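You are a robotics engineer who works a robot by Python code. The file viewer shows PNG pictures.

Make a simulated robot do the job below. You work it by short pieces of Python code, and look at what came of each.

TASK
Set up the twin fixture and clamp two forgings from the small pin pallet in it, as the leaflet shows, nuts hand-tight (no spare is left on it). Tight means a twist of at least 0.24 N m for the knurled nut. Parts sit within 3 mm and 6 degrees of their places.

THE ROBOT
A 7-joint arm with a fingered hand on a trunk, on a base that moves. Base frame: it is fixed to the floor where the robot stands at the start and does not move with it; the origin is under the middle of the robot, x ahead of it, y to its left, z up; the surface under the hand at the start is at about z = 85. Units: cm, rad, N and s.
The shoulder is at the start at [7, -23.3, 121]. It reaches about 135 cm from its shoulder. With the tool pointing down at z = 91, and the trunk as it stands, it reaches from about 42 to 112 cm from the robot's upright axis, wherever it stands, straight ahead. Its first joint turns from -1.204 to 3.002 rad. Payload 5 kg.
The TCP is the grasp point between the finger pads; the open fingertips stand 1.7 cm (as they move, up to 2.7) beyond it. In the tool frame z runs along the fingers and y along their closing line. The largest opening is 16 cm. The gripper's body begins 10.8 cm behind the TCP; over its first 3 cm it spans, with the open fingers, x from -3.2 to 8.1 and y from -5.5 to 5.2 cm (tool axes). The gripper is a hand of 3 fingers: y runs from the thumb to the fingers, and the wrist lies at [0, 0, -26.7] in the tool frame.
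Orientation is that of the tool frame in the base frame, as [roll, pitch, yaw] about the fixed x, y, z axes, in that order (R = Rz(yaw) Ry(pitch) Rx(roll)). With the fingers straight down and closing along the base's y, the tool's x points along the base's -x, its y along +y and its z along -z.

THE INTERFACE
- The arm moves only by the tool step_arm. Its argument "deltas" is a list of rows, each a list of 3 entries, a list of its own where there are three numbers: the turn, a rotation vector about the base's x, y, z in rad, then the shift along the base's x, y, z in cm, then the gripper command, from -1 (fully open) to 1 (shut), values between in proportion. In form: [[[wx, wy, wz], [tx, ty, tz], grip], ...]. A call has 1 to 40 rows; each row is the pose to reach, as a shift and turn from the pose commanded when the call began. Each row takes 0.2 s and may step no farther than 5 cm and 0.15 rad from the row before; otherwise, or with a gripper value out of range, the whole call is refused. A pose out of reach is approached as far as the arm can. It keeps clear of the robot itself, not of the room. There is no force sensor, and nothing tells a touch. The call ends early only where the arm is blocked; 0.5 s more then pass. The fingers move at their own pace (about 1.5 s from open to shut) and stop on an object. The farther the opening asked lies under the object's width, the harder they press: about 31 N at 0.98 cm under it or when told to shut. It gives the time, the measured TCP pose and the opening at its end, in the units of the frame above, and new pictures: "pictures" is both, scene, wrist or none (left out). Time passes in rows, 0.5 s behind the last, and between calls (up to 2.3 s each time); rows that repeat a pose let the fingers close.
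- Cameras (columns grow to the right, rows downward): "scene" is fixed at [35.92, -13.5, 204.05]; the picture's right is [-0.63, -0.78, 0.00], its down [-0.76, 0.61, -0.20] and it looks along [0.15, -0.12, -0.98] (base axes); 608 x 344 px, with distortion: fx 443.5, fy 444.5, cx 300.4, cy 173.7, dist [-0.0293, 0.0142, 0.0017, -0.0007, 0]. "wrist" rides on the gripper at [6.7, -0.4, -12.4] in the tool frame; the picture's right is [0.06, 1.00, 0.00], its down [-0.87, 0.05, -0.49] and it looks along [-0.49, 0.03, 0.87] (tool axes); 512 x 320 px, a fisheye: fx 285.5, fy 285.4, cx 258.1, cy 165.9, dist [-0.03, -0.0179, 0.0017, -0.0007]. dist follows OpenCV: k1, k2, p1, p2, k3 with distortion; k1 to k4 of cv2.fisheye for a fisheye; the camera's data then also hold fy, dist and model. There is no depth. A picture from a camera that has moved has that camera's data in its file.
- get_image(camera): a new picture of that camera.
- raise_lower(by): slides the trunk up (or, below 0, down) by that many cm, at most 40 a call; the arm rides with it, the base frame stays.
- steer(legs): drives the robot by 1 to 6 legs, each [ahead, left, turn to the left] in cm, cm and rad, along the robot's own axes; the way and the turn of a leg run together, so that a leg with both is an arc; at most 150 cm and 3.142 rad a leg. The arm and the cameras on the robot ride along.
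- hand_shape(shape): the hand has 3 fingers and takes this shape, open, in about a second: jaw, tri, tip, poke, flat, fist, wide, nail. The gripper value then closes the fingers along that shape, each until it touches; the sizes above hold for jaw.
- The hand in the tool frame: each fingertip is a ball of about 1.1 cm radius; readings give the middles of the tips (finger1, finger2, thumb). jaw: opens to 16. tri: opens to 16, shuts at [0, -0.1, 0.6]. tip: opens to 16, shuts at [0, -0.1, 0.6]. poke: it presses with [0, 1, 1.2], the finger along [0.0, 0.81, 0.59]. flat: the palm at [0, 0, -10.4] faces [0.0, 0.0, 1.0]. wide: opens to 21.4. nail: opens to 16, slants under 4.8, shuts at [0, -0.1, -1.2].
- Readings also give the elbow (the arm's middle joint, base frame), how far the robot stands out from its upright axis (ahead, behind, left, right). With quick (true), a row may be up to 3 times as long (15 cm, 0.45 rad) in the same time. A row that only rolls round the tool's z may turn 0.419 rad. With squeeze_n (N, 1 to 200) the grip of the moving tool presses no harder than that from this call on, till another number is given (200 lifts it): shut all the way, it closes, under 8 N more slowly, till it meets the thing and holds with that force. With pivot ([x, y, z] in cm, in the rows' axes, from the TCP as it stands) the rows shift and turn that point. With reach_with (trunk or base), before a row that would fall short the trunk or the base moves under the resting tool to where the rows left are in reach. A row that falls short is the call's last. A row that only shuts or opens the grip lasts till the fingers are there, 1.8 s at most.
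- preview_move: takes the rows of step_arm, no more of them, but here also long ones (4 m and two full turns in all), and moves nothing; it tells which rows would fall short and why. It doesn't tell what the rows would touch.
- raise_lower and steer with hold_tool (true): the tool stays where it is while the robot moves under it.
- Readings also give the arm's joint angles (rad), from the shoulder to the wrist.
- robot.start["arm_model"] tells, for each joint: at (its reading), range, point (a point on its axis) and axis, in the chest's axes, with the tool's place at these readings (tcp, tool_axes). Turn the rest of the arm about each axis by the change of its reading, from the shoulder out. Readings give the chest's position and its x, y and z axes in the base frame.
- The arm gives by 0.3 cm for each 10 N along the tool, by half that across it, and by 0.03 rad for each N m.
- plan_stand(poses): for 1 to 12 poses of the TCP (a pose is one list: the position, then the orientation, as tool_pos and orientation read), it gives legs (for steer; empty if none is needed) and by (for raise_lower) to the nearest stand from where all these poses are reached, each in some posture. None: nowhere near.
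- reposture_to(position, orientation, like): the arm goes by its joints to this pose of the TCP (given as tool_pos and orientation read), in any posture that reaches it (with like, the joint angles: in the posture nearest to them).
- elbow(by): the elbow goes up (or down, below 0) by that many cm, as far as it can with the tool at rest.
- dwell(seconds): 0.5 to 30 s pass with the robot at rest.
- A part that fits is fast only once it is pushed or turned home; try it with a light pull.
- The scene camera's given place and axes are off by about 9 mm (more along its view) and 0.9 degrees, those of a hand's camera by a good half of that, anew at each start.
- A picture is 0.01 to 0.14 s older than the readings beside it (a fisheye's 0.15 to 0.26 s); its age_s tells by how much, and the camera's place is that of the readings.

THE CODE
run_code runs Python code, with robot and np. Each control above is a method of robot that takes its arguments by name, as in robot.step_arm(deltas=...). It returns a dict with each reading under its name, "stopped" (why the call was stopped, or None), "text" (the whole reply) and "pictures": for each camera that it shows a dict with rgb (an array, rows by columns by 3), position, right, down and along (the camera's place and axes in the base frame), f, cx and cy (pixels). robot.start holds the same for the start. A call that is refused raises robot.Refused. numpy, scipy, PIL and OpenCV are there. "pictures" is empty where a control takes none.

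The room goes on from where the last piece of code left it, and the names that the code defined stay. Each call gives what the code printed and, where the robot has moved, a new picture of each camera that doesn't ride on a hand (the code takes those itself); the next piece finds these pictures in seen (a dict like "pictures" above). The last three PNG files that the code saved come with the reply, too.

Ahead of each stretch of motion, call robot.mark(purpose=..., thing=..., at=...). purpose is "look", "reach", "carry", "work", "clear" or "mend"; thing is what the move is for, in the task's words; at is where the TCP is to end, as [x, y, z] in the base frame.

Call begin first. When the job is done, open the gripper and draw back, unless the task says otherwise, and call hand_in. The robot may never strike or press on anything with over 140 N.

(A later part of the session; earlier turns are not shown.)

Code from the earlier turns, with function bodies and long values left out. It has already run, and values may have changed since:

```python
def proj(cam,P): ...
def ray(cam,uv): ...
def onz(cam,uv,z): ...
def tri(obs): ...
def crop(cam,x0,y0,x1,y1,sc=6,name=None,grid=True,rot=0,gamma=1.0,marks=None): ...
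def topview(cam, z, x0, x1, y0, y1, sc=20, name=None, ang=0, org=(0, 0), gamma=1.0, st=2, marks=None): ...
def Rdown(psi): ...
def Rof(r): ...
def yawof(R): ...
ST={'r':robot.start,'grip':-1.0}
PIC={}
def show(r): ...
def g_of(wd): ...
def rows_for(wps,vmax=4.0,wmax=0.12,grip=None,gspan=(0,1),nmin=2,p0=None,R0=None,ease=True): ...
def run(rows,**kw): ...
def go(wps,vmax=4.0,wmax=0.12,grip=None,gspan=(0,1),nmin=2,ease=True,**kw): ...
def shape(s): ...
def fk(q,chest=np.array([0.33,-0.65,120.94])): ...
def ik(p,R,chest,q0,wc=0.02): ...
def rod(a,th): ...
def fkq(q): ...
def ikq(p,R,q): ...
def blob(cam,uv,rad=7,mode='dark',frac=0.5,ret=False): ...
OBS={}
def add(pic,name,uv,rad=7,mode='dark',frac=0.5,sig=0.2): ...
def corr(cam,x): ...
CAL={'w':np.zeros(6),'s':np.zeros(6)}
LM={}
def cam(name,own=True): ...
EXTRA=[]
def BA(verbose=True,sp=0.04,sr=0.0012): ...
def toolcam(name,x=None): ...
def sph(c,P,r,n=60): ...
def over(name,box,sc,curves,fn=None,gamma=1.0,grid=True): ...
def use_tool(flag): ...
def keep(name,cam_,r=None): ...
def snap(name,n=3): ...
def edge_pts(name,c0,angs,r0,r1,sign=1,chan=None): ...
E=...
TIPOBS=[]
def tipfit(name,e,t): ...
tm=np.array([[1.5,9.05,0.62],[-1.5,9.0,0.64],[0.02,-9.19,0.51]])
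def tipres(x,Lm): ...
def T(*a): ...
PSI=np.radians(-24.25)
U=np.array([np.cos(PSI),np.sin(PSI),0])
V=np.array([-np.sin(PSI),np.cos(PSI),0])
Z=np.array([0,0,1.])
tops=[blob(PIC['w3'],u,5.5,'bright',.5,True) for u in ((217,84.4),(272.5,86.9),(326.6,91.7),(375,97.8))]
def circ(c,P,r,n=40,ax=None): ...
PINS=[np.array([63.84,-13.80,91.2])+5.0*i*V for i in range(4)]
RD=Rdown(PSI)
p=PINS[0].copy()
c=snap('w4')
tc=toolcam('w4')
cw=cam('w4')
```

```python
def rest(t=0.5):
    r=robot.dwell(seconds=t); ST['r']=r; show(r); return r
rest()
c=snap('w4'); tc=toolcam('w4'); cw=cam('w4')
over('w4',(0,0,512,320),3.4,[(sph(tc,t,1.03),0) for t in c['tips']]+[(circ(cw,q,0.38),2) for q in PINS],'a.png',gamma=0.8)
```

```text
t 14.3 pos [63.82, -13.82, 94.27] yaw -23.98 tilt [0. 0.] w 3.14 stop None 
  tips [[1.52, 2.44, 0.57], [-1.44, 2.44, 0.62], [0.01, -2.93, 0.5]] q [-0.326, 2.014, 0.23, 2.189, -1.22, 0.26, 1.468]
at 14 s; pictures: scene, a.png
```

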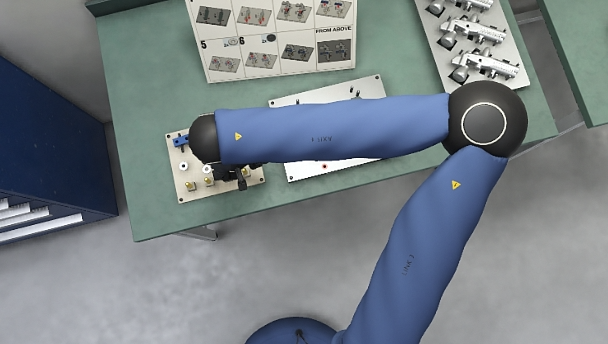

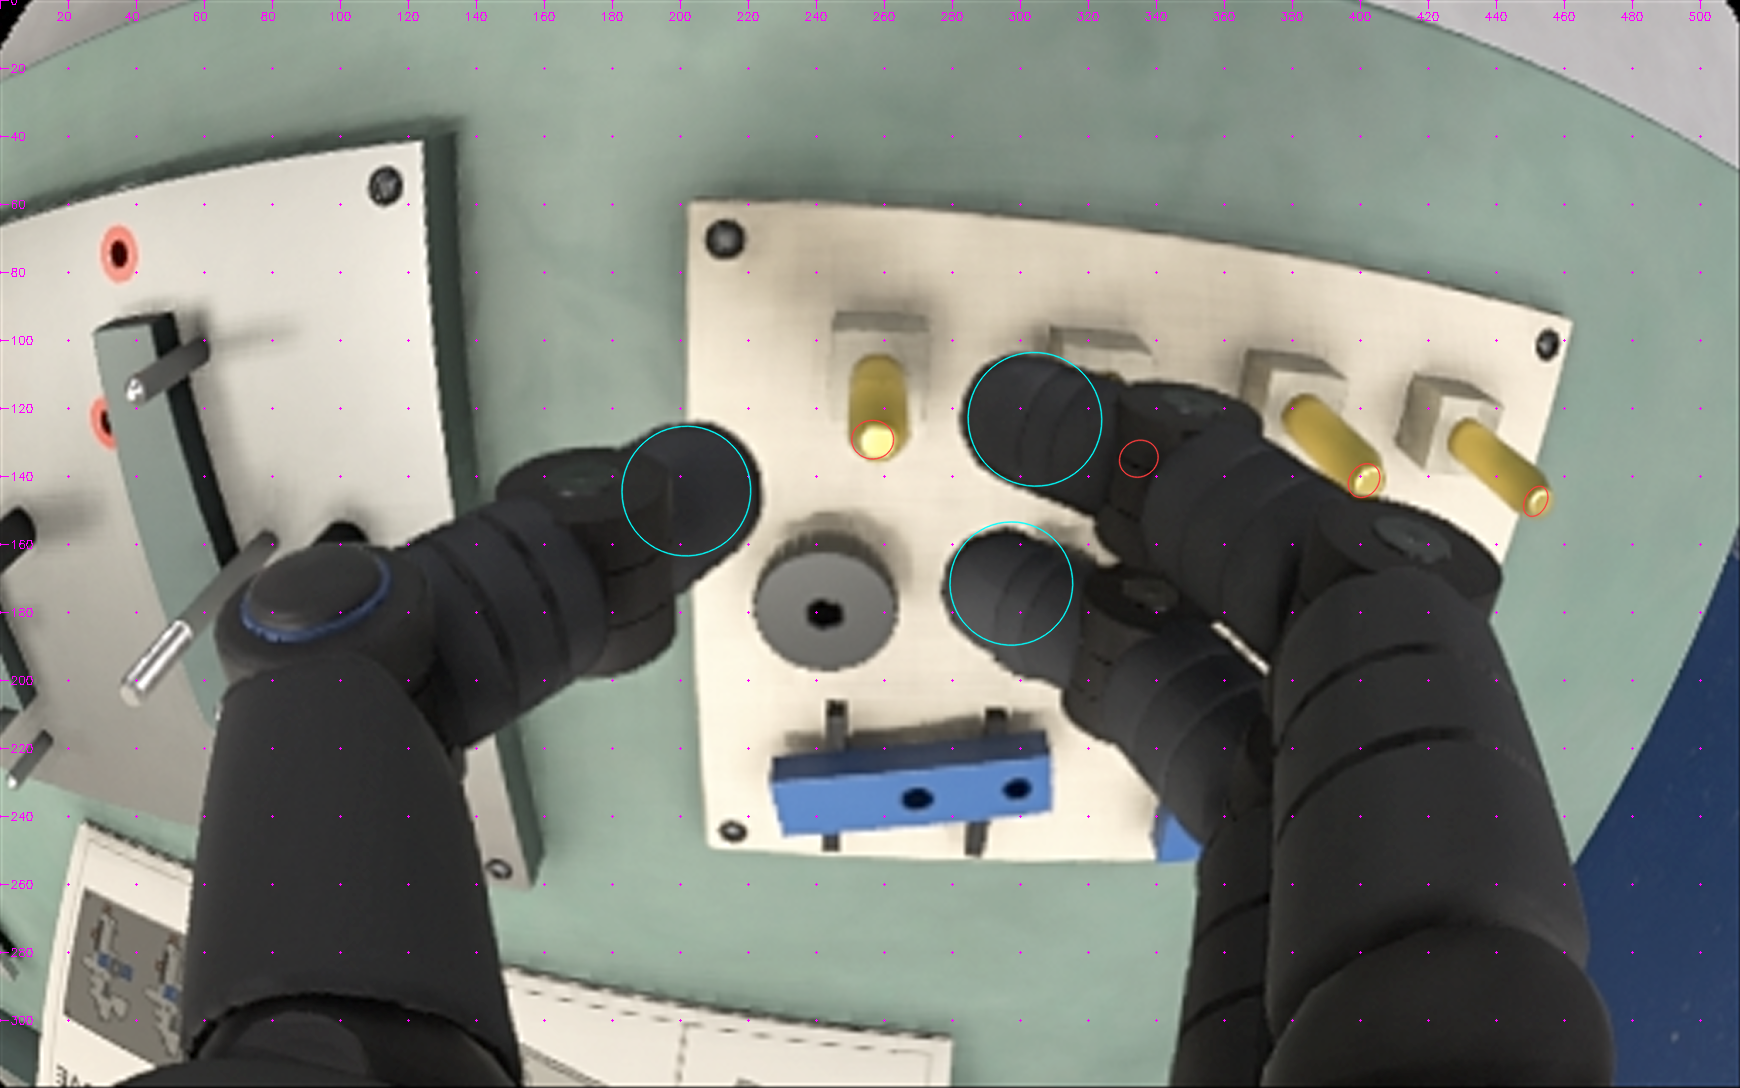

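```python
robot.mark(purpose='reach',thing='locating pin',at=[63.84,-13.8,90.5])
shape('tip')
run([[[0,0,0],[0,0,0],g_of(2.8)]])
c=snap('w4b'); tc=toolcam('w4b'); cw=cam('w4b')
over('w4b',(0,0,512,320),3.4,[(sph(tc,t,1.03),0) for t in c['tips']]+[(circ(cw,q,0.38),2) for q in PINS],'a.png',gamma=0.8)
```

```text
t 15.2 pos [63.82, -13.82, 94.27] yaw -23.98 tilt [0. 0.] w 15.95 stop None 
  tips [[1.55, 8.92, 0.7], [-1.49, 8.89, 0.71], [0.02, -8.93, 0.65]] q [-0.326, 2.014, 0.23, 2.19, -1.22, 0.26, 1.468]
t 18.1 pos [63.82, -13.82, 94.27] yaw -23.98 tilt [0. 0.] w 2.77 stop None 
  tips [[1.42, 2.3, 0.66], [-1.55, 2.32, 0.59], [0.04, -2.5, 0.57]] q [-0.326, 2.014, 0.23, 2.189, -1.22, 0.26, 1.468]
at 18 s; pictures: scene, a.png
```

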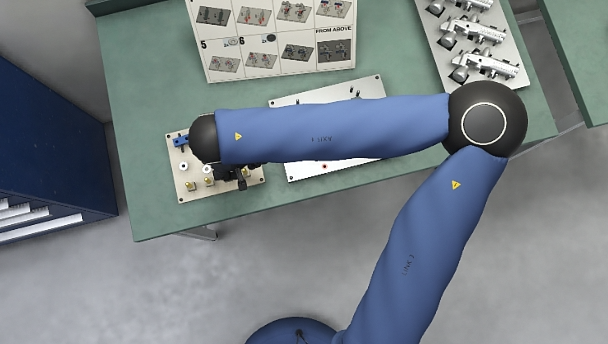

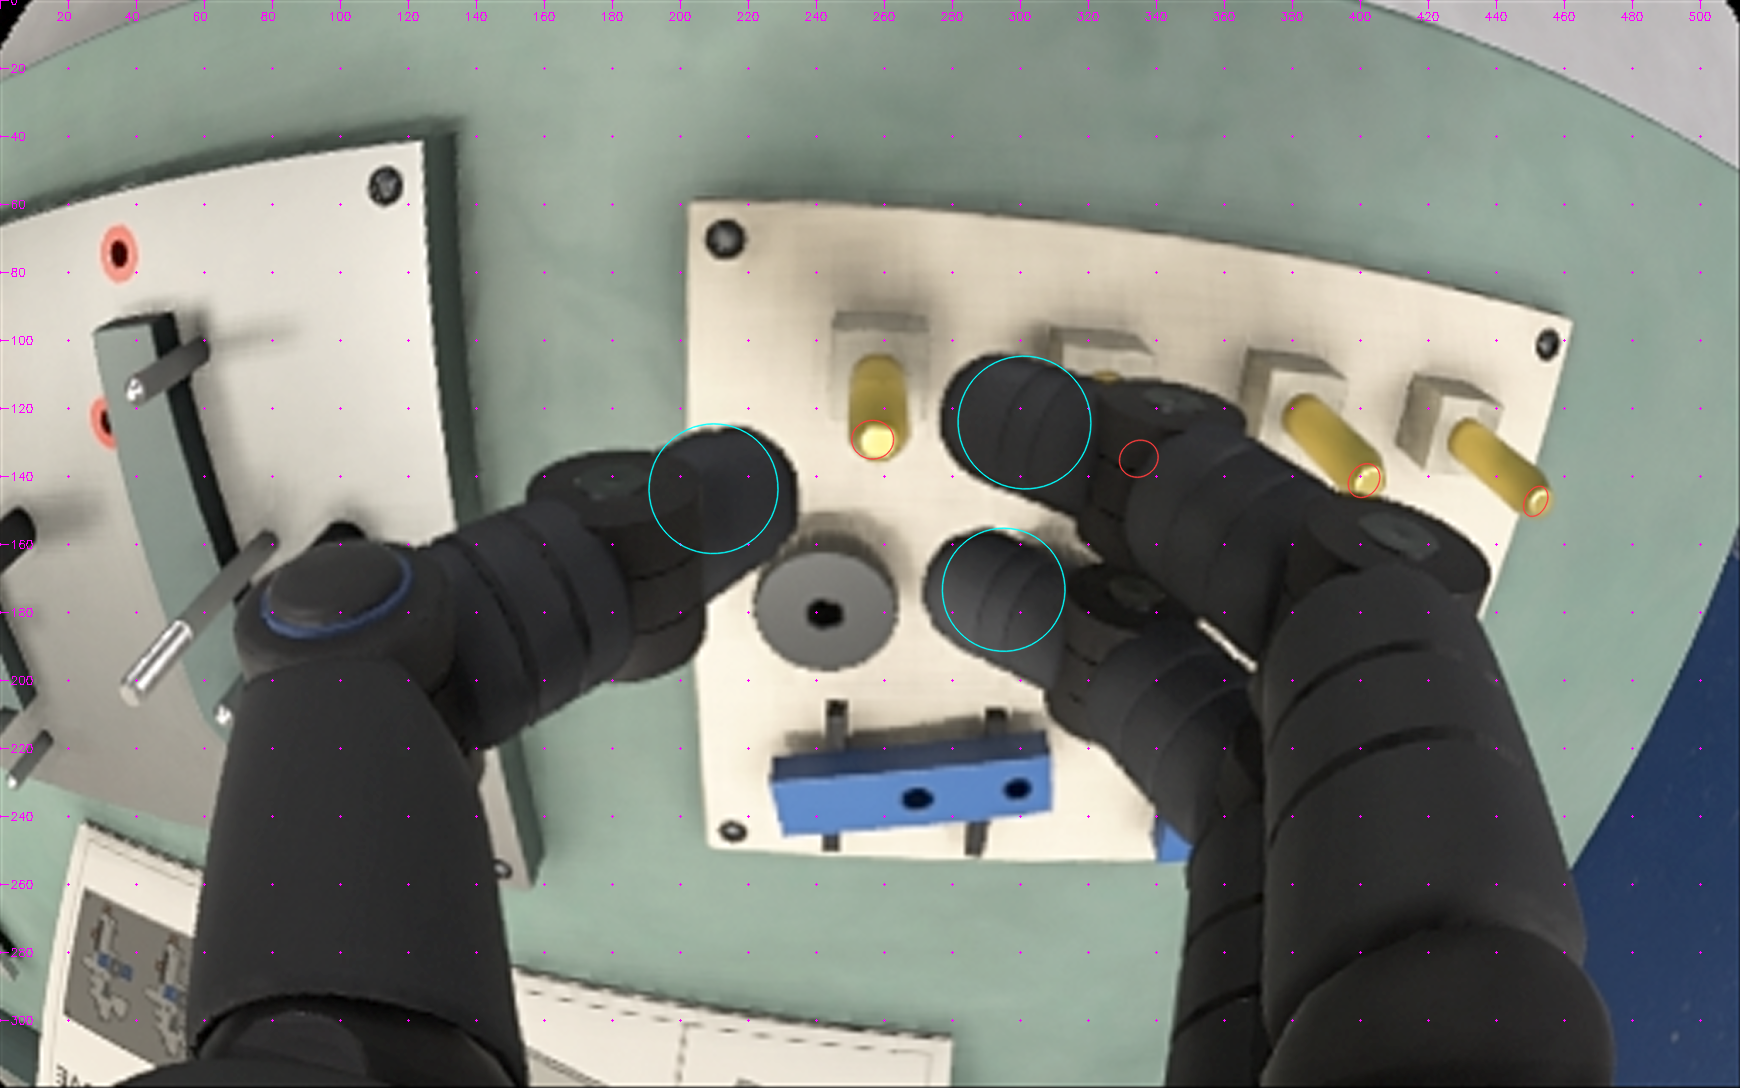

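```python
rest()
c=snap('w4',5)
def autoLM(pic,names=None,verbose=True,maxd=3.0):
    c=cam(pic)
    for n in (names or ['FfR','FfL','FnL','FnR','KnR','KnL','KfR','KfL','A1','A2','B1','B2']):
        u=proj(c,LM[n])[0]; hole=n[0] in 'AB'
        if not (8<u[0]<504 and 8<u[1]<312) or (LM[n]-c['position'])@c['along']<0: continue
        e=circ(c,LM[n],0.4 if hole else 0.5)-u; rr=np.linalg.norm(e,axis=1); rad=rr.max()*(1.6 if hole else 1.45)+0.7
        try:
            v=u.copy()
            for _ in range(2): v,d=blob(PIC[pic],v,rad,'dark',.5 if hole else .4,True)
        except Exception as ex: continue
        ratio=d/(2*np.sqrt(rr.max()*rr.min())); ok=np.linalg.norm(v-u)<maxd and 0.8<ratio<1.2
        if verbose: print(n,u,'off',v-u,'size %.2f'%ratio,'ok' if ok else 'skip')
        if ok: OBS[(pic,n)]=(v,0.2 if rr.min()>2.5 else 0.35)
autoLM('w4')
BA(False)
tc=toolcam('w4'); cw=cam('w4')
for t,(a0,a1) in zip(c['tips'],((110,270),(120,270),(-120,30))):
    u=proj(tc,t)[0]; e=edge_pts('w4',u,np.arange(a0,a1,6),12,30); print(t,tipfit('w4',e,t))
g=c['rgb'].astype(float); gg=g[...,0]-g[...,2]
for y in (112,116,120,124):
    row=g[y,240:276,2]; print(y,np.round(row).astype(int))
over('w4',(185,90,335,200),11,[(sph(tc,t,1.03),0) for t in c['tips']]+[(circ(cw,PINS[0],0.38),2),(circ(cw,PINS[0]-3.75*Z,0.6),2),(circ(cw,PINS[0]-.6*Z,0.6),2)],'a.png',gamma=0.8)
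```

```text
t 18.6 pos [63.82, -13.82, 94.27] yaw -23.98 tilt [0. 0.] w 2.81 stop None 
  tips [[1.44, 2.43, 0.57], [-1.47, 2.44, 0.59], [0.0, -2.53, 0.51]] q [-0.326, 2.014, 0.23, 2.189, -1.22, 0.26, 1.468]
FfL [145.96 254.89] off [-4.76  1.02] size 1.51 skip
FnL [112.7  54.2] off [0.58 0.43] size 0.99 ok
KnR [212.28  69.98] off [1.01 0.27] size 0.98 ok
KnL [454.37 101.21] off [0.72 0.07] size 1.00 ok
KfR [214.7  244.05] off [0.77 0.48] size 0.99 ok
KfL [401.4  244.89] off [-4.16 -2.8 ] size 0.72 skip
A1 [34.53 74.11] off [0.38 0.45] size 1.01 ok
A2 [ 31.43 123.61] off [-0.45  0.65] size 0.75 skip
cost 13.7 n 160 w [ 0.13  0.44 -0.6 ] [-0.09 -0.16  0.11] sd [0.06 0.05 0.08] [0.1  0.09 0.09] s [-0.85  0.54  0.49] [-0.71 -0.81 -0.23]
[1.44 2.43 0.57] (array([303.47, 123.1 ]), array([1.51, 2.4 , 0.6 ]), np.float64(1.0368987779921575))
[-1.47  2.44  0.59] (array([295.9 , 173.17]), array([-1.53,  2.36,  0.57]), np.float64(1.0122861117250754))
[ 0.   -2.53  0.51] (array([207.98, 145.22]), array([-0.02, -2.58,  0.49]), np.float64(1.1617112372875904))
112 [178 178 179 163 157 160 164 164 163 149 103  77  66  63  58  57  55  53  51  46  46  51  52  56  61  72  92 111 122 129 128 126 121 123 137 141]
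116 [186 185 183 174 171 170 170 172 171 152  93  70  59  54  50  48  47  45  44  44  45  45  47  49  52  58  74 118 147 155 154 143 138 143 151 154]
120 [193 193 193 187 179 174 176 179 178 153  71  54  49  47  45  42  41  40  39  38  39  39  41  43  45  47  59 122 167 183 178 157 154 170 172 174]
124 [200 199 198 198 198 196 191 194 187 152  64  49  47  45  37  34  28  26  29  26  25  27  31  38  44  50  58 109 160 193 193 187 184 188 189 190]
at 19 s; pictures: scene, a.png
```

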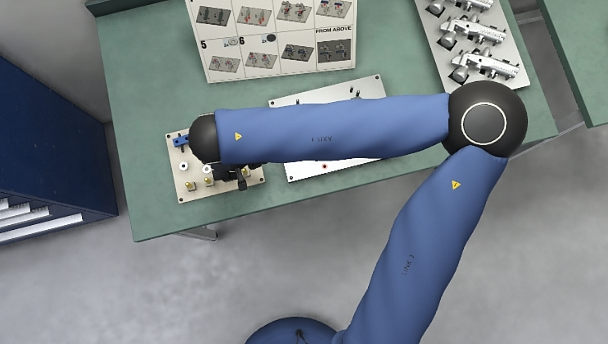

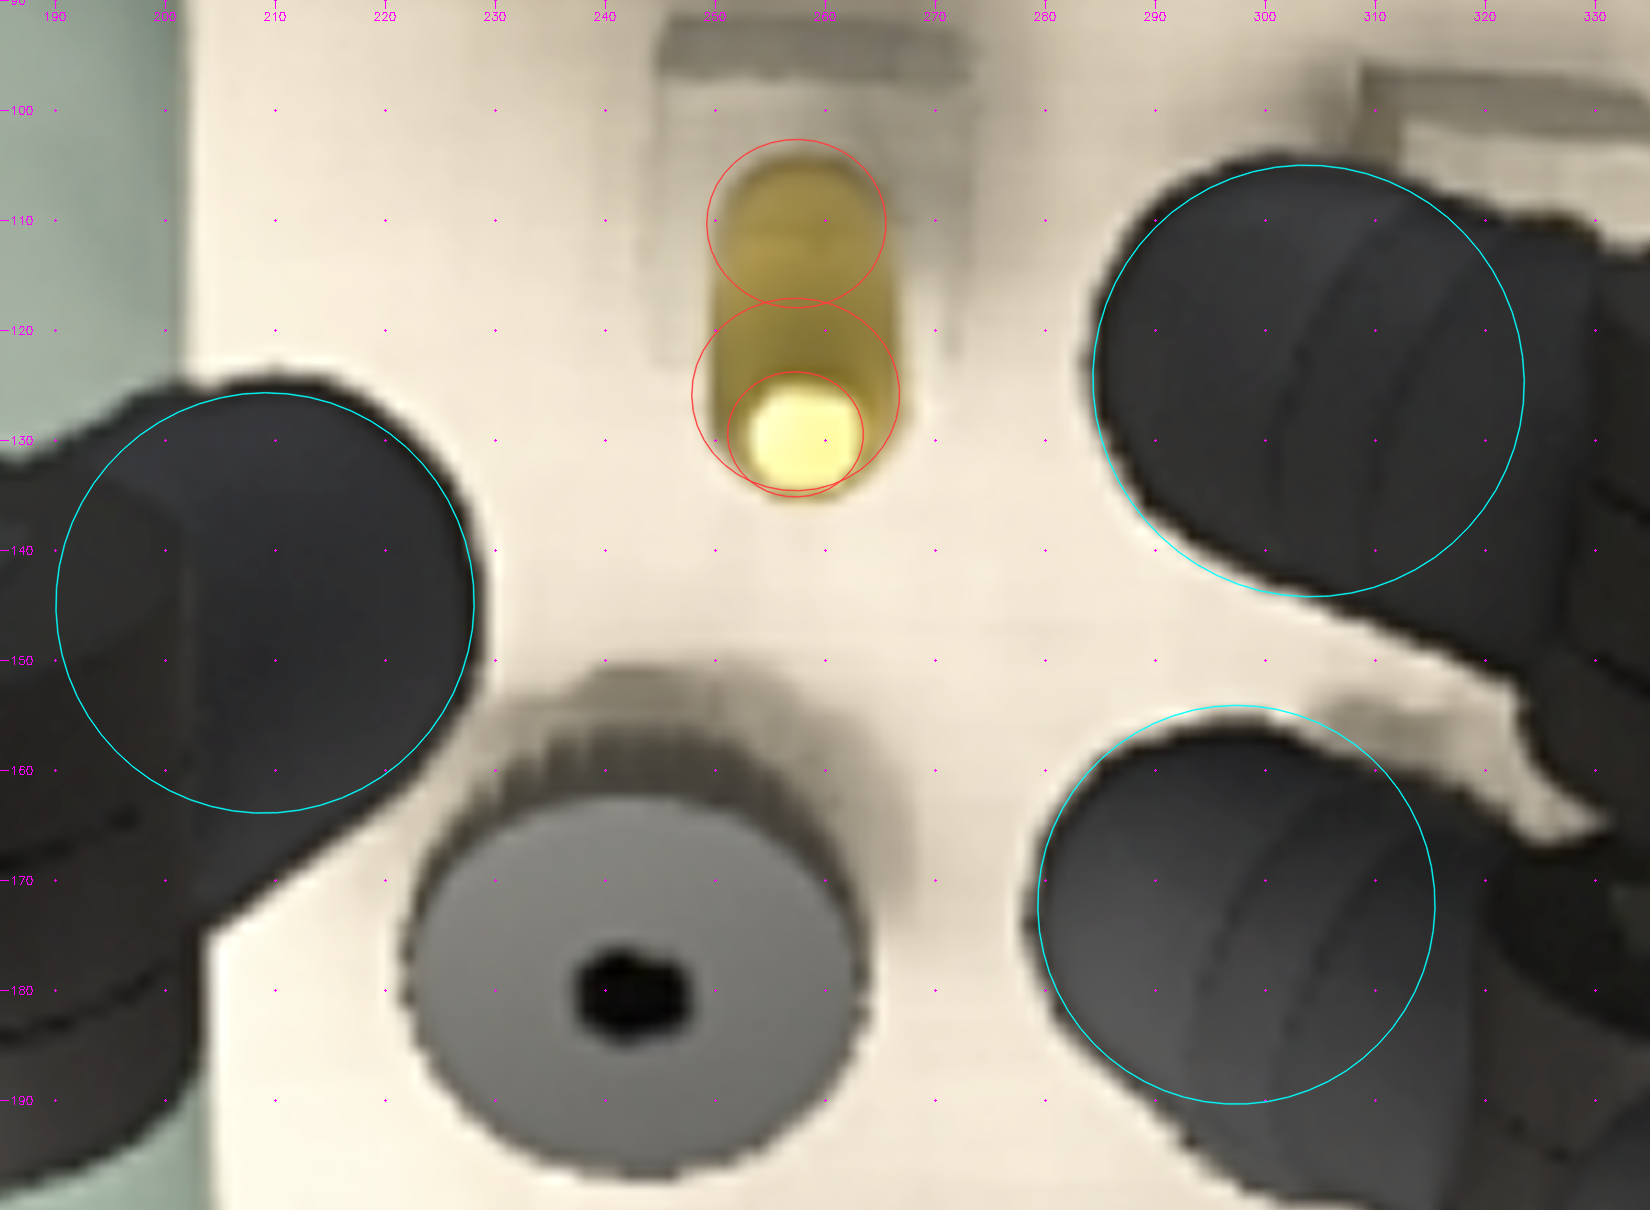

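```python
ZP=np.mean([LM[n][2] for n in ('A1','A2','B1','B2')]); print(ZP)
def uvz(P,o='A1'):
    d=np.array(P)-LM[o]; return np.array([d@U,d@V,P[2]])
for n,a in dict(nlA=('w1',(351,77.3),'w0',(396.8,45.1),'w4',(39.7,115)),mA=('w1',(335.6,157.5),'w0',(365.5,95.6)),f1A=('w1',(316.8,186.5),'w0',(343,113.6)),f2A=('w1',(325,197.8),'w0',(344.3,125.8),'w4',(3.8,229.5)),
                studA=('w1',(363.8,142.7),'w0',(397,85.5),'w4',(38,203.5)),heelA=('w1',(379,135.4),'w0',(402.5,91))).items():
    P,e=T(*a); print(n,P,uvz(P),e)
print('seat',[ (uvz(T(*a)[0]),T(*a)[1]) for a in (('w1',(339,62.3),'w0',(391,35.3),'w4',(45.3,94.5)),('w1',(316.5,60),'w0',(378,26.5),'w4',(27.5,97.8)),('w1',(331,175.7),'w0',(352,112.2)))])
print(uvz(LM['A2']),uvz(LM['B1']),uvz(LM['B2'],'B1'))
topview(cam('w1'),ZP,-3,23,-21,9,50,'a.png',ang=PSI,org=LM['A1'][:2],st=1)
```

```text
87.0564383386805
nlA [ 56.04 -29.92  90.12] [ 3.    2.95 90.12] [[-0.6, -0.1], [0.3, 0.2], [0.1, -0.1]]
mA [ 64.88 -33.96  90.14] [12.72  2.89 90.14] [[-0.1, -0.1], [0.1, 0.1]]
f1A [ 68.23 -37.13  89.94] [17.07  1.38 89.94] [[0.2, 0.1], [-0.1, -0.2]]
f2A [ 64.91 -37.92  96.41] [14.37 -0.71 96.41] [[-12.5, 1.2], [10.1, -20.4], [15.1, 28.9]]
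studA [ 61.69 -31.15  94.42] [ 8.66  4.14 94.42] [[0.2, -0.1], [-0.2, -0.0], [-0.1, 0.1]]
heelA [ 62.79 -28.67  92.06] [ 8.65  6.86 92.06] [[0.0, 0.0], [-0.0, -0.0]]
seat [(array([ 1.84,  2.1 , 88.02]), [[0.3, 0.3], [-0.1, -0.2], [0.0, -0.1]]), (array([ 1.94, -0.54, 88.06]), [[0.0, 0.6], [0.1, -0.4], [0.2, -0.0]]), (array([16.37,  3.42, 88.24]), [[-0.3, -0.2], [0.2, 0.2]])]
[ 5.01 -1.72 87.06] [  0.01 -15.21  87.06] [ 5.02 -1.73 87.06]
at 19 s; pictures: a.png
```

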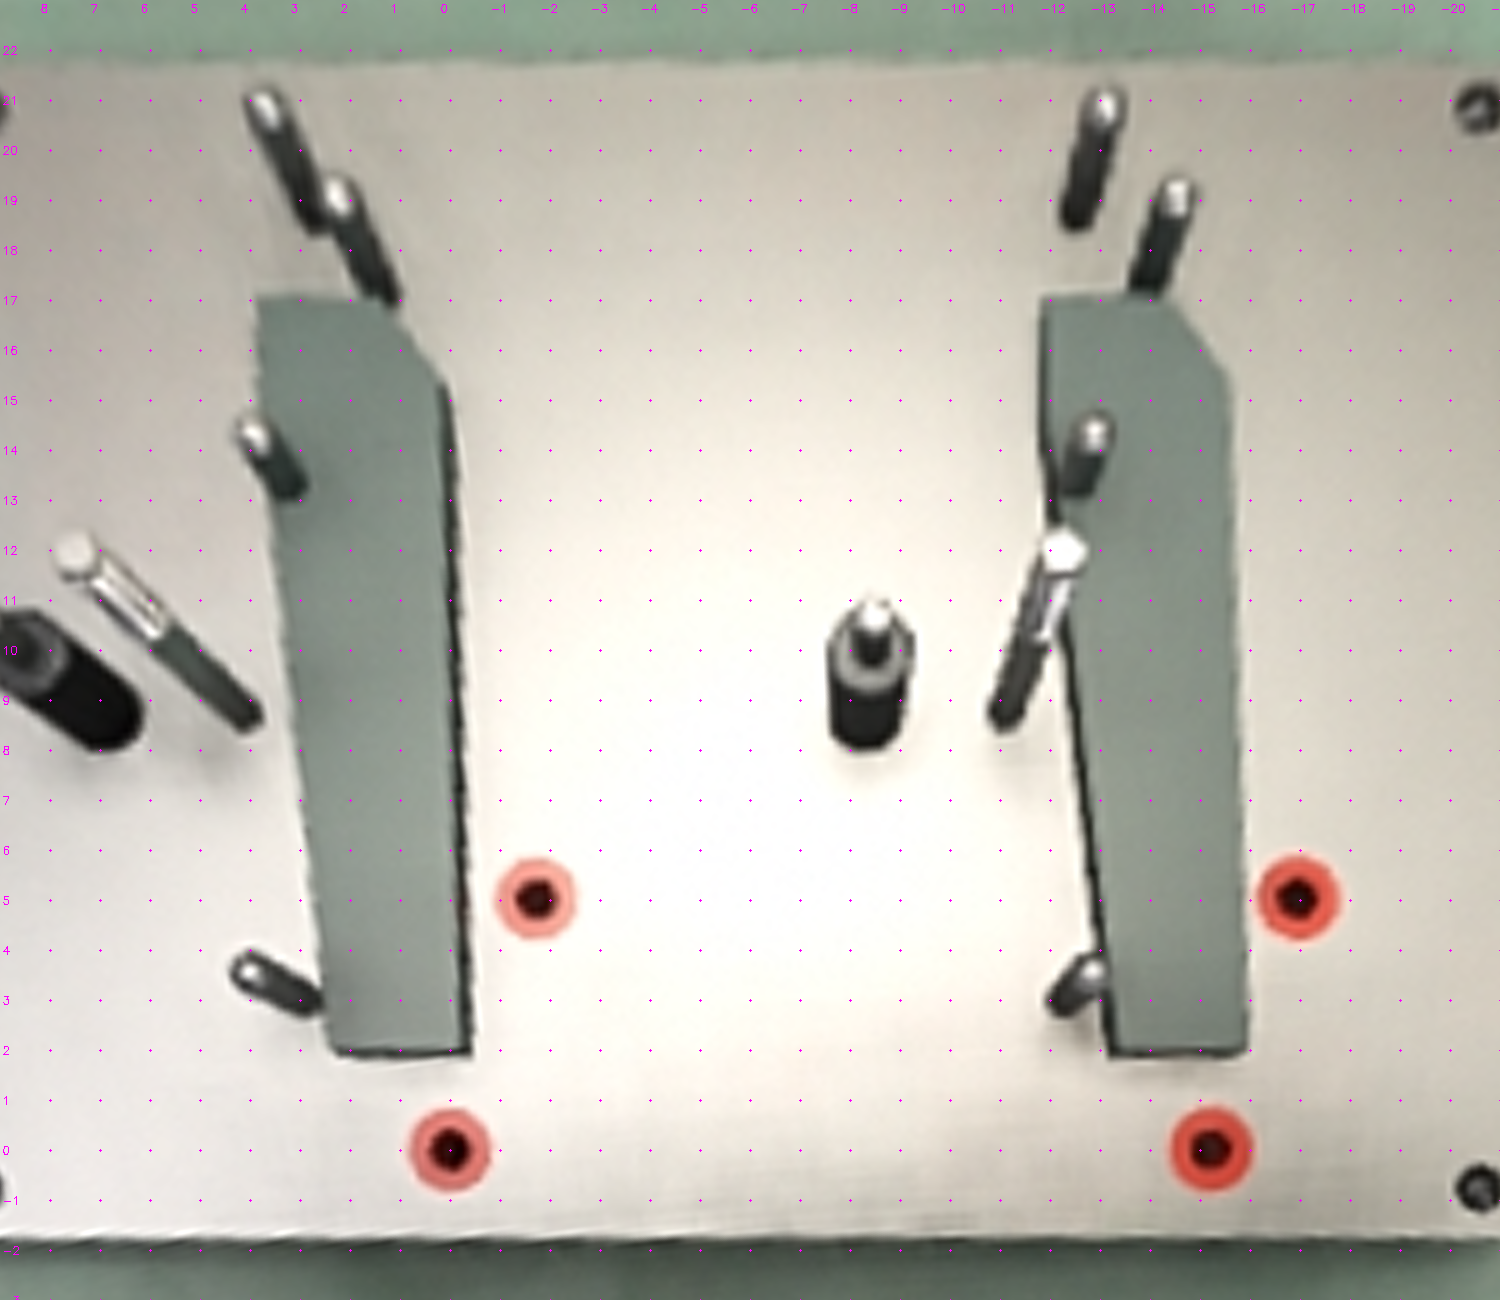

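```python
def onx(c,uv,x):
    d=ray(c,uv)[0]; p=c['position']; return p+d*(x-p[0])/d[0]
crop(PIC['w4'],40,100,256,320,5,'a.png',gamma=0.5); crop(PIC['w4'],270,90,486,320,5,'b.png',gamma=0.5)
tc=toolcam('w4')
for n,uv,x in (('thumb DIP',(172,143),1.25),('thumb PIP',(95,175),1.45),('f1 DIP',(348,118),2.65),('f1 PIP',(415,159),2.8),('f2 DIP',(336,175),-0.35)):
    print(n,onx(tc,uv,x))
for n,uv,x in (('thumb DIP',(84,139),1.25),('thumb PIP',(71,179),1.45),('f1 DIP',(432,133),2.65),('f1 PIP',(453,171),2.8)):
    print('open',n,onx(tc,uv,x))
```

```text
thumb DIP [ 1.25 -3.8  -2.07]
thumb PIP [ 1.45 -5.99 -5.41]
f1 DIP [ 2.65  4.09 -1.31]
f1 PIP [ 2.8   5.48 -5.4 ]
f2 DIP [-0.35  4.04 -1.41]
open thumb DIP [ 1.25 -8.74 -1.91]
open thumb PIP [ 1.45 -6.93 -5.82]
open f1 DIP [ 2.65  8.56 -2.  ]
open f1 PIP [ 2.8   6.9  -6.11]
at 19 s; pictures: a.png, b.png
```

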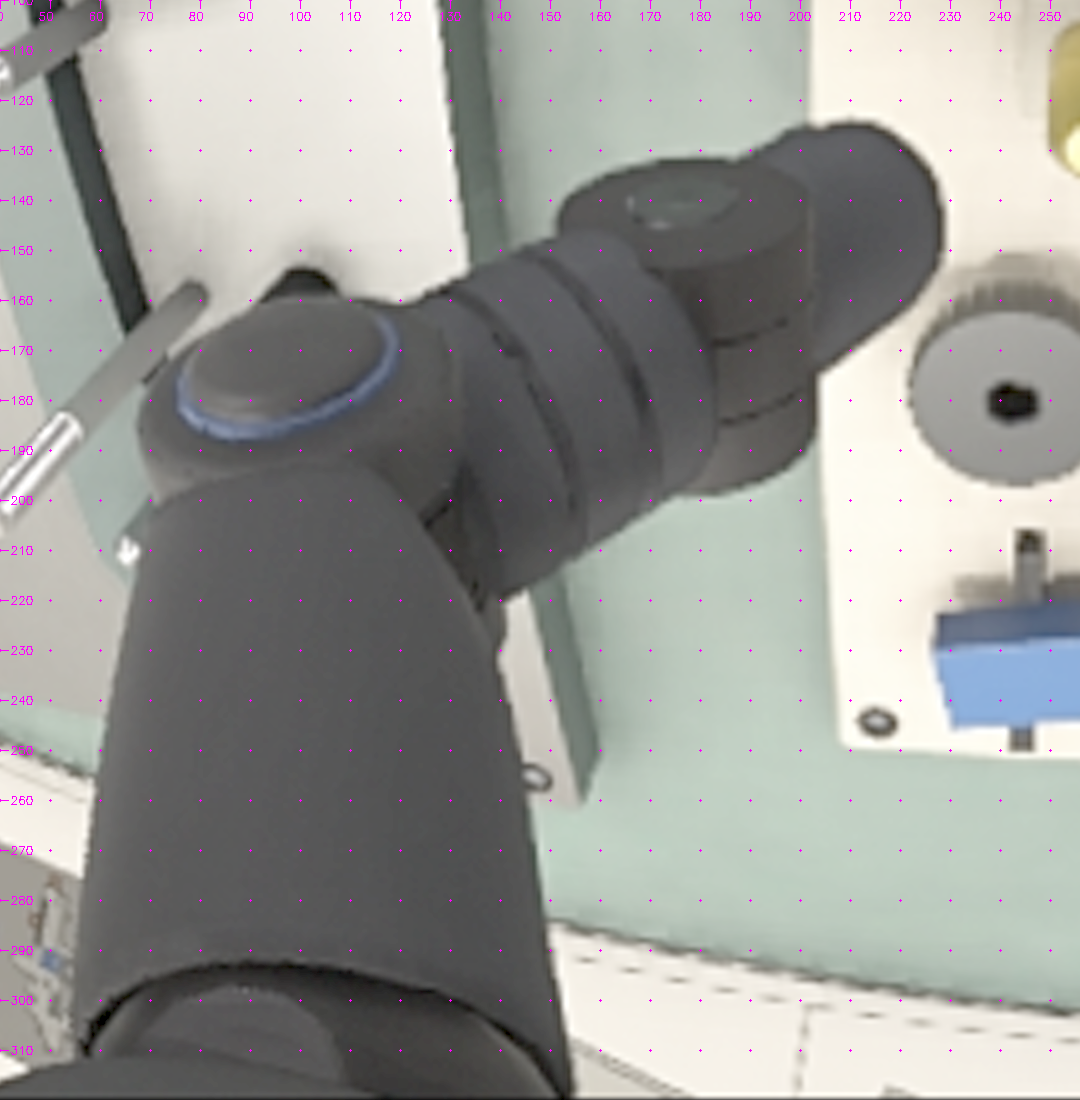

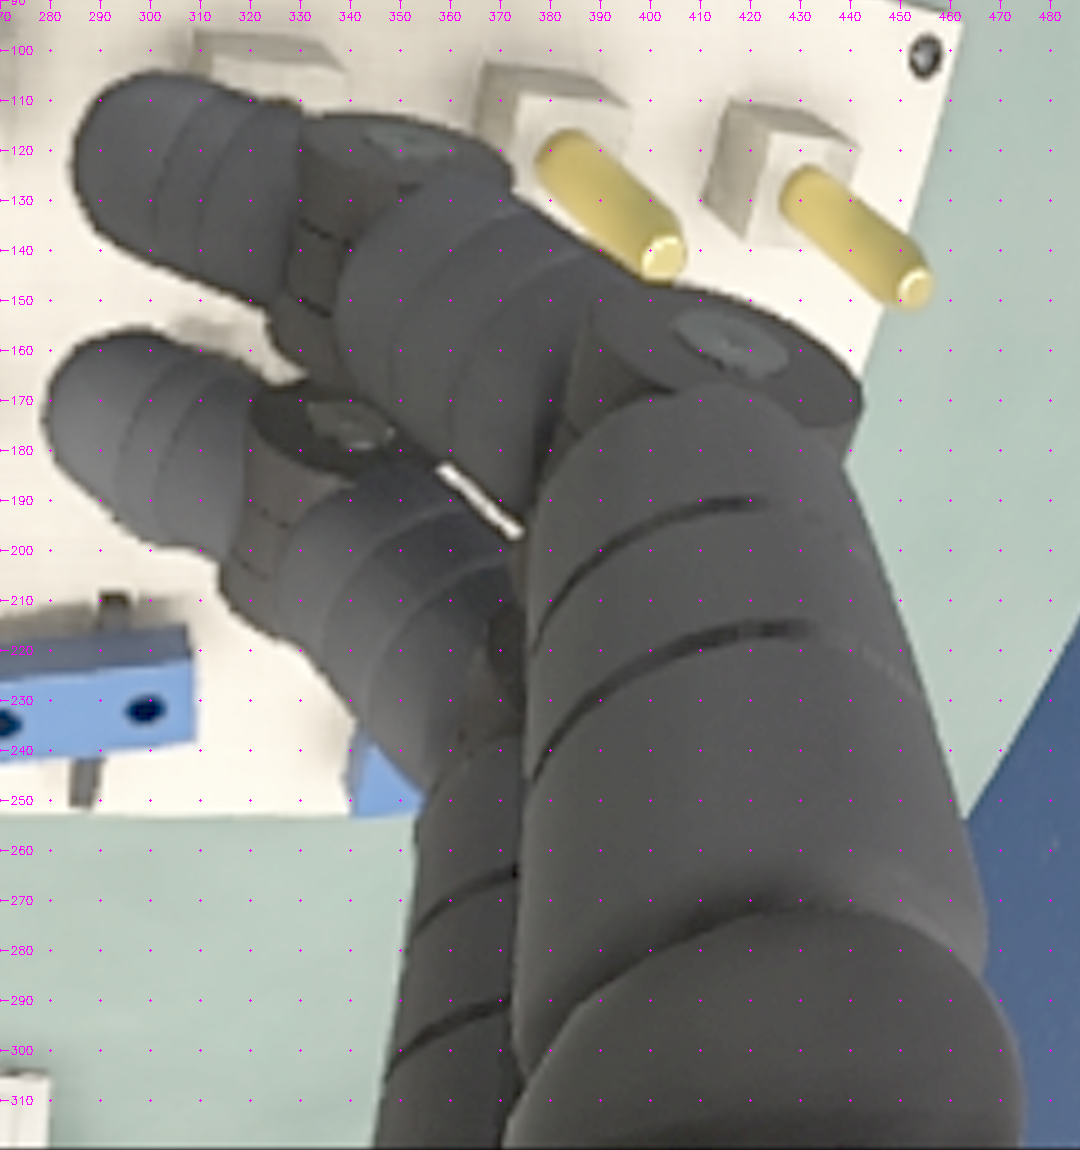

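```python
def hand_pts(w,wf2=None):
    out=[]
    def chain(x,sg,w,thumb):
        if thumb: tip=(1.14+w/2,0.5); dip=(np.interp(w,[0,2.8,16],[2.4,3.65,8.75]),-2.1); pip=(np.interp(w,[0,2.8,16],[5.3,6.0,6.95]),-5.4); mcp=(4.2,-11.5); rr=(1.16,1.3,1.5,1.5)
        else: tip=(1.03+w/2,0.6); dip=(np.interp(w,[0,2.8,16],[2.95,4.15,8.56]),np.interp(w,[0,2.8,16],[-1.15,-1.35,-2.0])); pip=(np.interp(w,[0,2.8,16],[4.8,5.5,6.9]),-5.4); mcp=(4.0,-11.5); rr=(1.03,1.22,1.4,1.4)
        C=np.array([[x,sg*a,b,r] for (a,b),r in zip((tip,dip,pip,mcp),rr)])
        return np.concatenate([np.linspace(C[i],C[i+1],9) for i in range(3)])
    return np.r_[chain(1.5,1,w,0),chain(-1.5,1,w if wf2 is None else wf2,0),chain(0,-1,w,1)]
def clear(p,R,w,cyl,wf2=None):
    H=hand_pts(w,wf2); P=H[:,:3]@R.T+p; best=(99,None)
    for n,(c,r,top) in cyl.items():
        dh=np.maximum(np.linalg.norm(P[:,:2]-np.array(c)[:2],axis=1)-r,0); dz=np.maximum(P[:,2]-top,0)
        d=(np.hypot(dh,dz)-H[:,3]).min()
        if d<best[0]: best=(round(float(d),2),n)
    return best
def FP(st,u,v,z=0): 
    q=LM[st+'1']+u*U+v*V; q[2]=z; return q
CYL={}
for st in 'AB':
    for n,(u,v,r,top) in dict(nl=(3.0,2.95,.35,90.15),m=(12.72,2.89,.35,90.15),f1=(17.1,1.36,.35,90.15),f2=(18.7,2.7,.35,90.15),stud=(8.66,4.14,.4,94.5),heel=(8.65,6.86,.8,90.9),heelpin=(8.65,6.86,.3,92.1)).items():
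        CYL[n+st]=(FP(st,u,v),r,top)
OFF=np.array([0.78,0,0])
for h,other in (('A1',None),('A2','A1'),('A1','A2')):
    cy=dict(CYL)
    if other: cy[other]=(LM[other],.6,90.8)
    for dy in (0,10,20,30,40,50):
        R=Rdown(PSI+np.radians(dy)); p=LM[h]-R@OFF; p[2]=90.2
        print(h,other,dy,clear(p,R,0.7,cy,0),clear(p,R,2.2,cy))
for dy in (0,9,20,30):
    R=Rdown(PSI+np.radians(dy)); p=PINS[1]-R@OFF; p[2]=90.6
    print('kit',dy,clear(p,R,2.2,{'left':(PINS[2],.6,91.0)}),clear(p,R,2.2,{'right':(PINS[0],.6,91.0)}))
print(T('w4',(257.9,130.1),'w1',(472.3,108),'w0',(464.3,109.5),'w3',(217,84.4)))
print(onz(cam('w4'),[(257.9,130.1),(402.3,141.6),(452.7,147.6)],91.22))
```

```text
A1 None 0 (-0.29, 'nlA') (-0.68, 'nlA')
A1 None 10 (-0.17, 'nlA') (-0.23, 'nlA')
A1 None 20 (0.1, 'nlA') (0.21, 'nlA')
A1 None 30 (0.4, 'nlA') (0.71, 'nlA')
A1 None 40 (0.66, 'nlA') (1.25, 'nlA')
A1 None 50 (1.01, 'nlA') (1.79, 'nlA')
A2 A1 0 (0.21, 'studA') (-0.13, 'studA')
A2 A1 10 (0.66, 'nlA') (0.31, 'nlA')
A2 A1 20 (0.75, 'nlA') (0.39, 'nlA')
A2 A1 30 (1.04, 'nlA') (0.72, 'nlA')
A2 A1 40 (0.67, 'A1') (0.37, 'nlA')
A2 A1 50 (0.37, 'A1') (-0.02, 'nlA')
A1 A2 0 (-0.29, 'nlA') (-0.68, 'nlA')
A1 A2 10 (-0.17, 'nlA') (-0.23, 'nlA')
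A1 A2 20 (0.1, 'nlA') (0.21, 'nlA')
A1 A2 30 (0.4, 'nlA') (0.71, 'nlA')
A1 A2 40 (0.66, 'nlA') (0.74, 'A2')
A1 A2 50 (1.01, 'nlA') (0.52, 'A2')
kit 0 (-0.07, 'left') (0.5, 'right')
kit 9 (0.31, 'left') (0.81, 'right')
kit 20 (-0.32, 'left') (1.3, 'right')
kit 30 (-0.64, 'left') (1.8, 'right')
(array([ 63.86, -13.77,  91.24]), [[0.0, -0.2], [0.3, 0.1], [-0.2, -0.0], [-0.1, -0.1]])
[[ 63.88 -13.78  91.22]
 [ 67.97  -4.65  91.22]
 [ 70.03  -0.08  91.22]]
at 19 s; pictures: none, as the robot has not moved
```

```python
PINS=[np.array([63.87,-13.78,91.22])+5.0*i*V for i in range(4)]
R=Rdown(PSI+np.radians(9)); p=PINS[0]-R@OFF; p[2]=90.6
robot.mark(purpose='reach',thing='locating pin',at=p.round(2).tolist())
q=p.copy(); q[2]=92.6
go([(q,R),(p,R)],vmax=1.0,wmax=0.07,grip=g_of(2.1),gspan=(0,0.3))
def truetool(name):
    cw=cam(name); tc=toolcam(name)
    Bw=np.stack([cw['right'],cw['down'],cw['along']],1); Bt=np.stack([tc['right'],tc['down'],tc['along']],1)
    R=Bw@Bt.T; return cw['position']-R@tc['position'],R
def look(name,ba=True,verbose=False,n=3):
    c=snap(name,n); autoLM(name,verbose=verbose)
    if any(p==name for p,_ in OBS) and ba: BA(False)
    p,R=truetool(name); print(name,'LMs',[n for pp,n in OBS if pp==name],'tool',p,'read',c['tool_pos'],'yaw %.2f'%np.degrees(yawof(R)),'tilt',np.degrees(R[:2,2]))
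    return c
c=look('w5'); pt,Rt=truetool('w5'); print('pin in tool',Rt.T@(PINS[0]-pt),'target',p)
tc=toolcam('w5'); cw=cam('w5')
over('w5',(170,80,350,210),9,[(sph(tc,t,1.03),0) for t in c['tips']]+[(circ(cw,PINS[0],0.32),2),(circ(cw,PINS[0]-3.75*Z,0.6),2)],'a.png',gamma=0.7)
```

```text
t 20.3 pos [64.6, -13.98, 90.62] yaw -15.56 tilt [-0.  0.] w 2.09 stop None 
  tips [[1.44, 2.06, 0.61], [-1.48, 2.04, 0.65], [-0.01, -2.17, 0.54]] q [-0.41, 2.021, 0.225, 2.168, -1.159, 0.213, 1.314]
cost 17.3 n 176 w [ 0.13  0.43 -0.61] [-0.09 -0.15  0.11] sd [0.06 0.04 0.08] [0.09 0.08 0.09] s [-0.84  0.52  0.37] [-0.73 -0.82 -0.21]
w5 LMs ['FnL', 'KnR', 'KnL', 'KfR', 'A1'] tool [ 64.58 -14.04  90.67] read [ 64.6  -13.98  90.62] yaw -15.52 tilt [-0.21  0.03]
pin in tool [ 0.76  0.06 -0.55] target [ 64.62 -13.99  90.6 ]
at 20 s; pictures: scene, a.png
```

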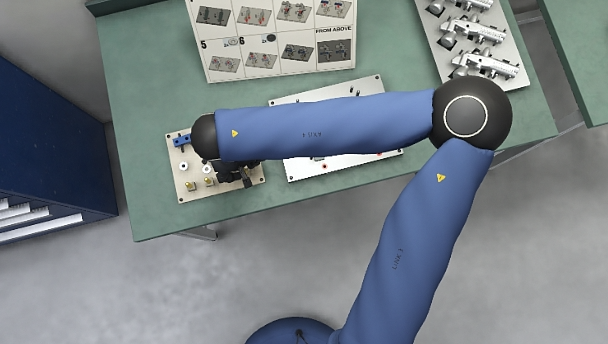

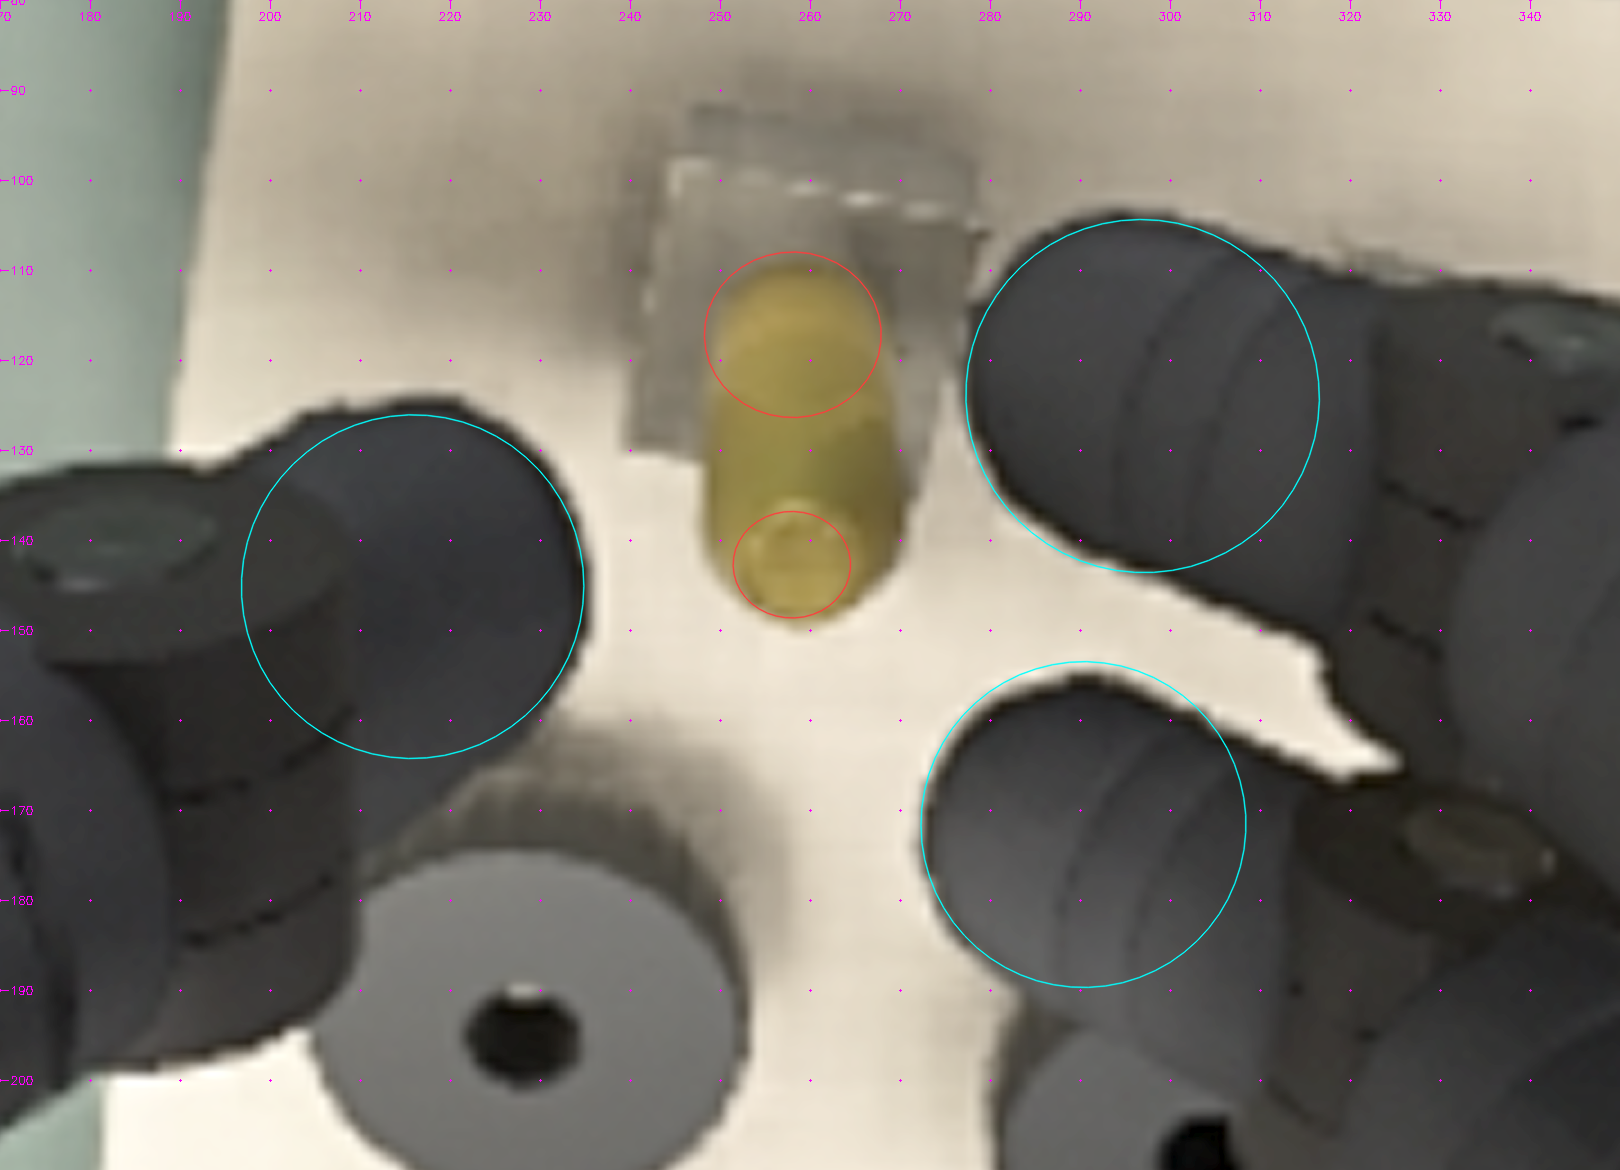

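```python
def grip(g,**kw): return run([[[0,0,0],[0,0,0],float(g)]],**kw)
grip(1.0,squeeze_n=10)
c=look('w6'); tc=toolcam('w6'); cw=cam('w6')
over('w6',(170,80,350,210),9,[(sph(tc,t,1.03),0) for t in c['tips']]+[(circ(cw,PINS[0],0.32),2),(circ(cw,PINS[0]-3.75*Z,0.6),2)],'a.png',gamma=0.7)
```

```text
t 21.8 pos [64.59, -13.97, 90.63] yaw -15.56 tilt [-0.  0.] w 0.1 stop None 
  tips [[1.52, 1.31, 0.68], [-1.55, 0.44, 0.37], [0.05, -1.11, 0.39]] q [-0.408, 2.019, 0.225, 2.168, -1.159, 0.213, 1.314]
cost 20.5 n 192 w [ 0.13  0.44 -0.61] [-0.07 -0.16  0.08] sd [0.05 0.04 0.08] [0.09 0.08 0.09] s [-0.86  0.48  0.4 ] [-0.75 -0.8  -0.23]
w6 LMs ['FnL', 'KnR', 'KnL', 'KfR', 'A1'] tool [ 64.64 -13.98  90.57] read [ 64.59 -13.97  90.63] yaw -15.53 tilt [-0.07  0.13]
at 22 s; pictures: scene, a.png
```

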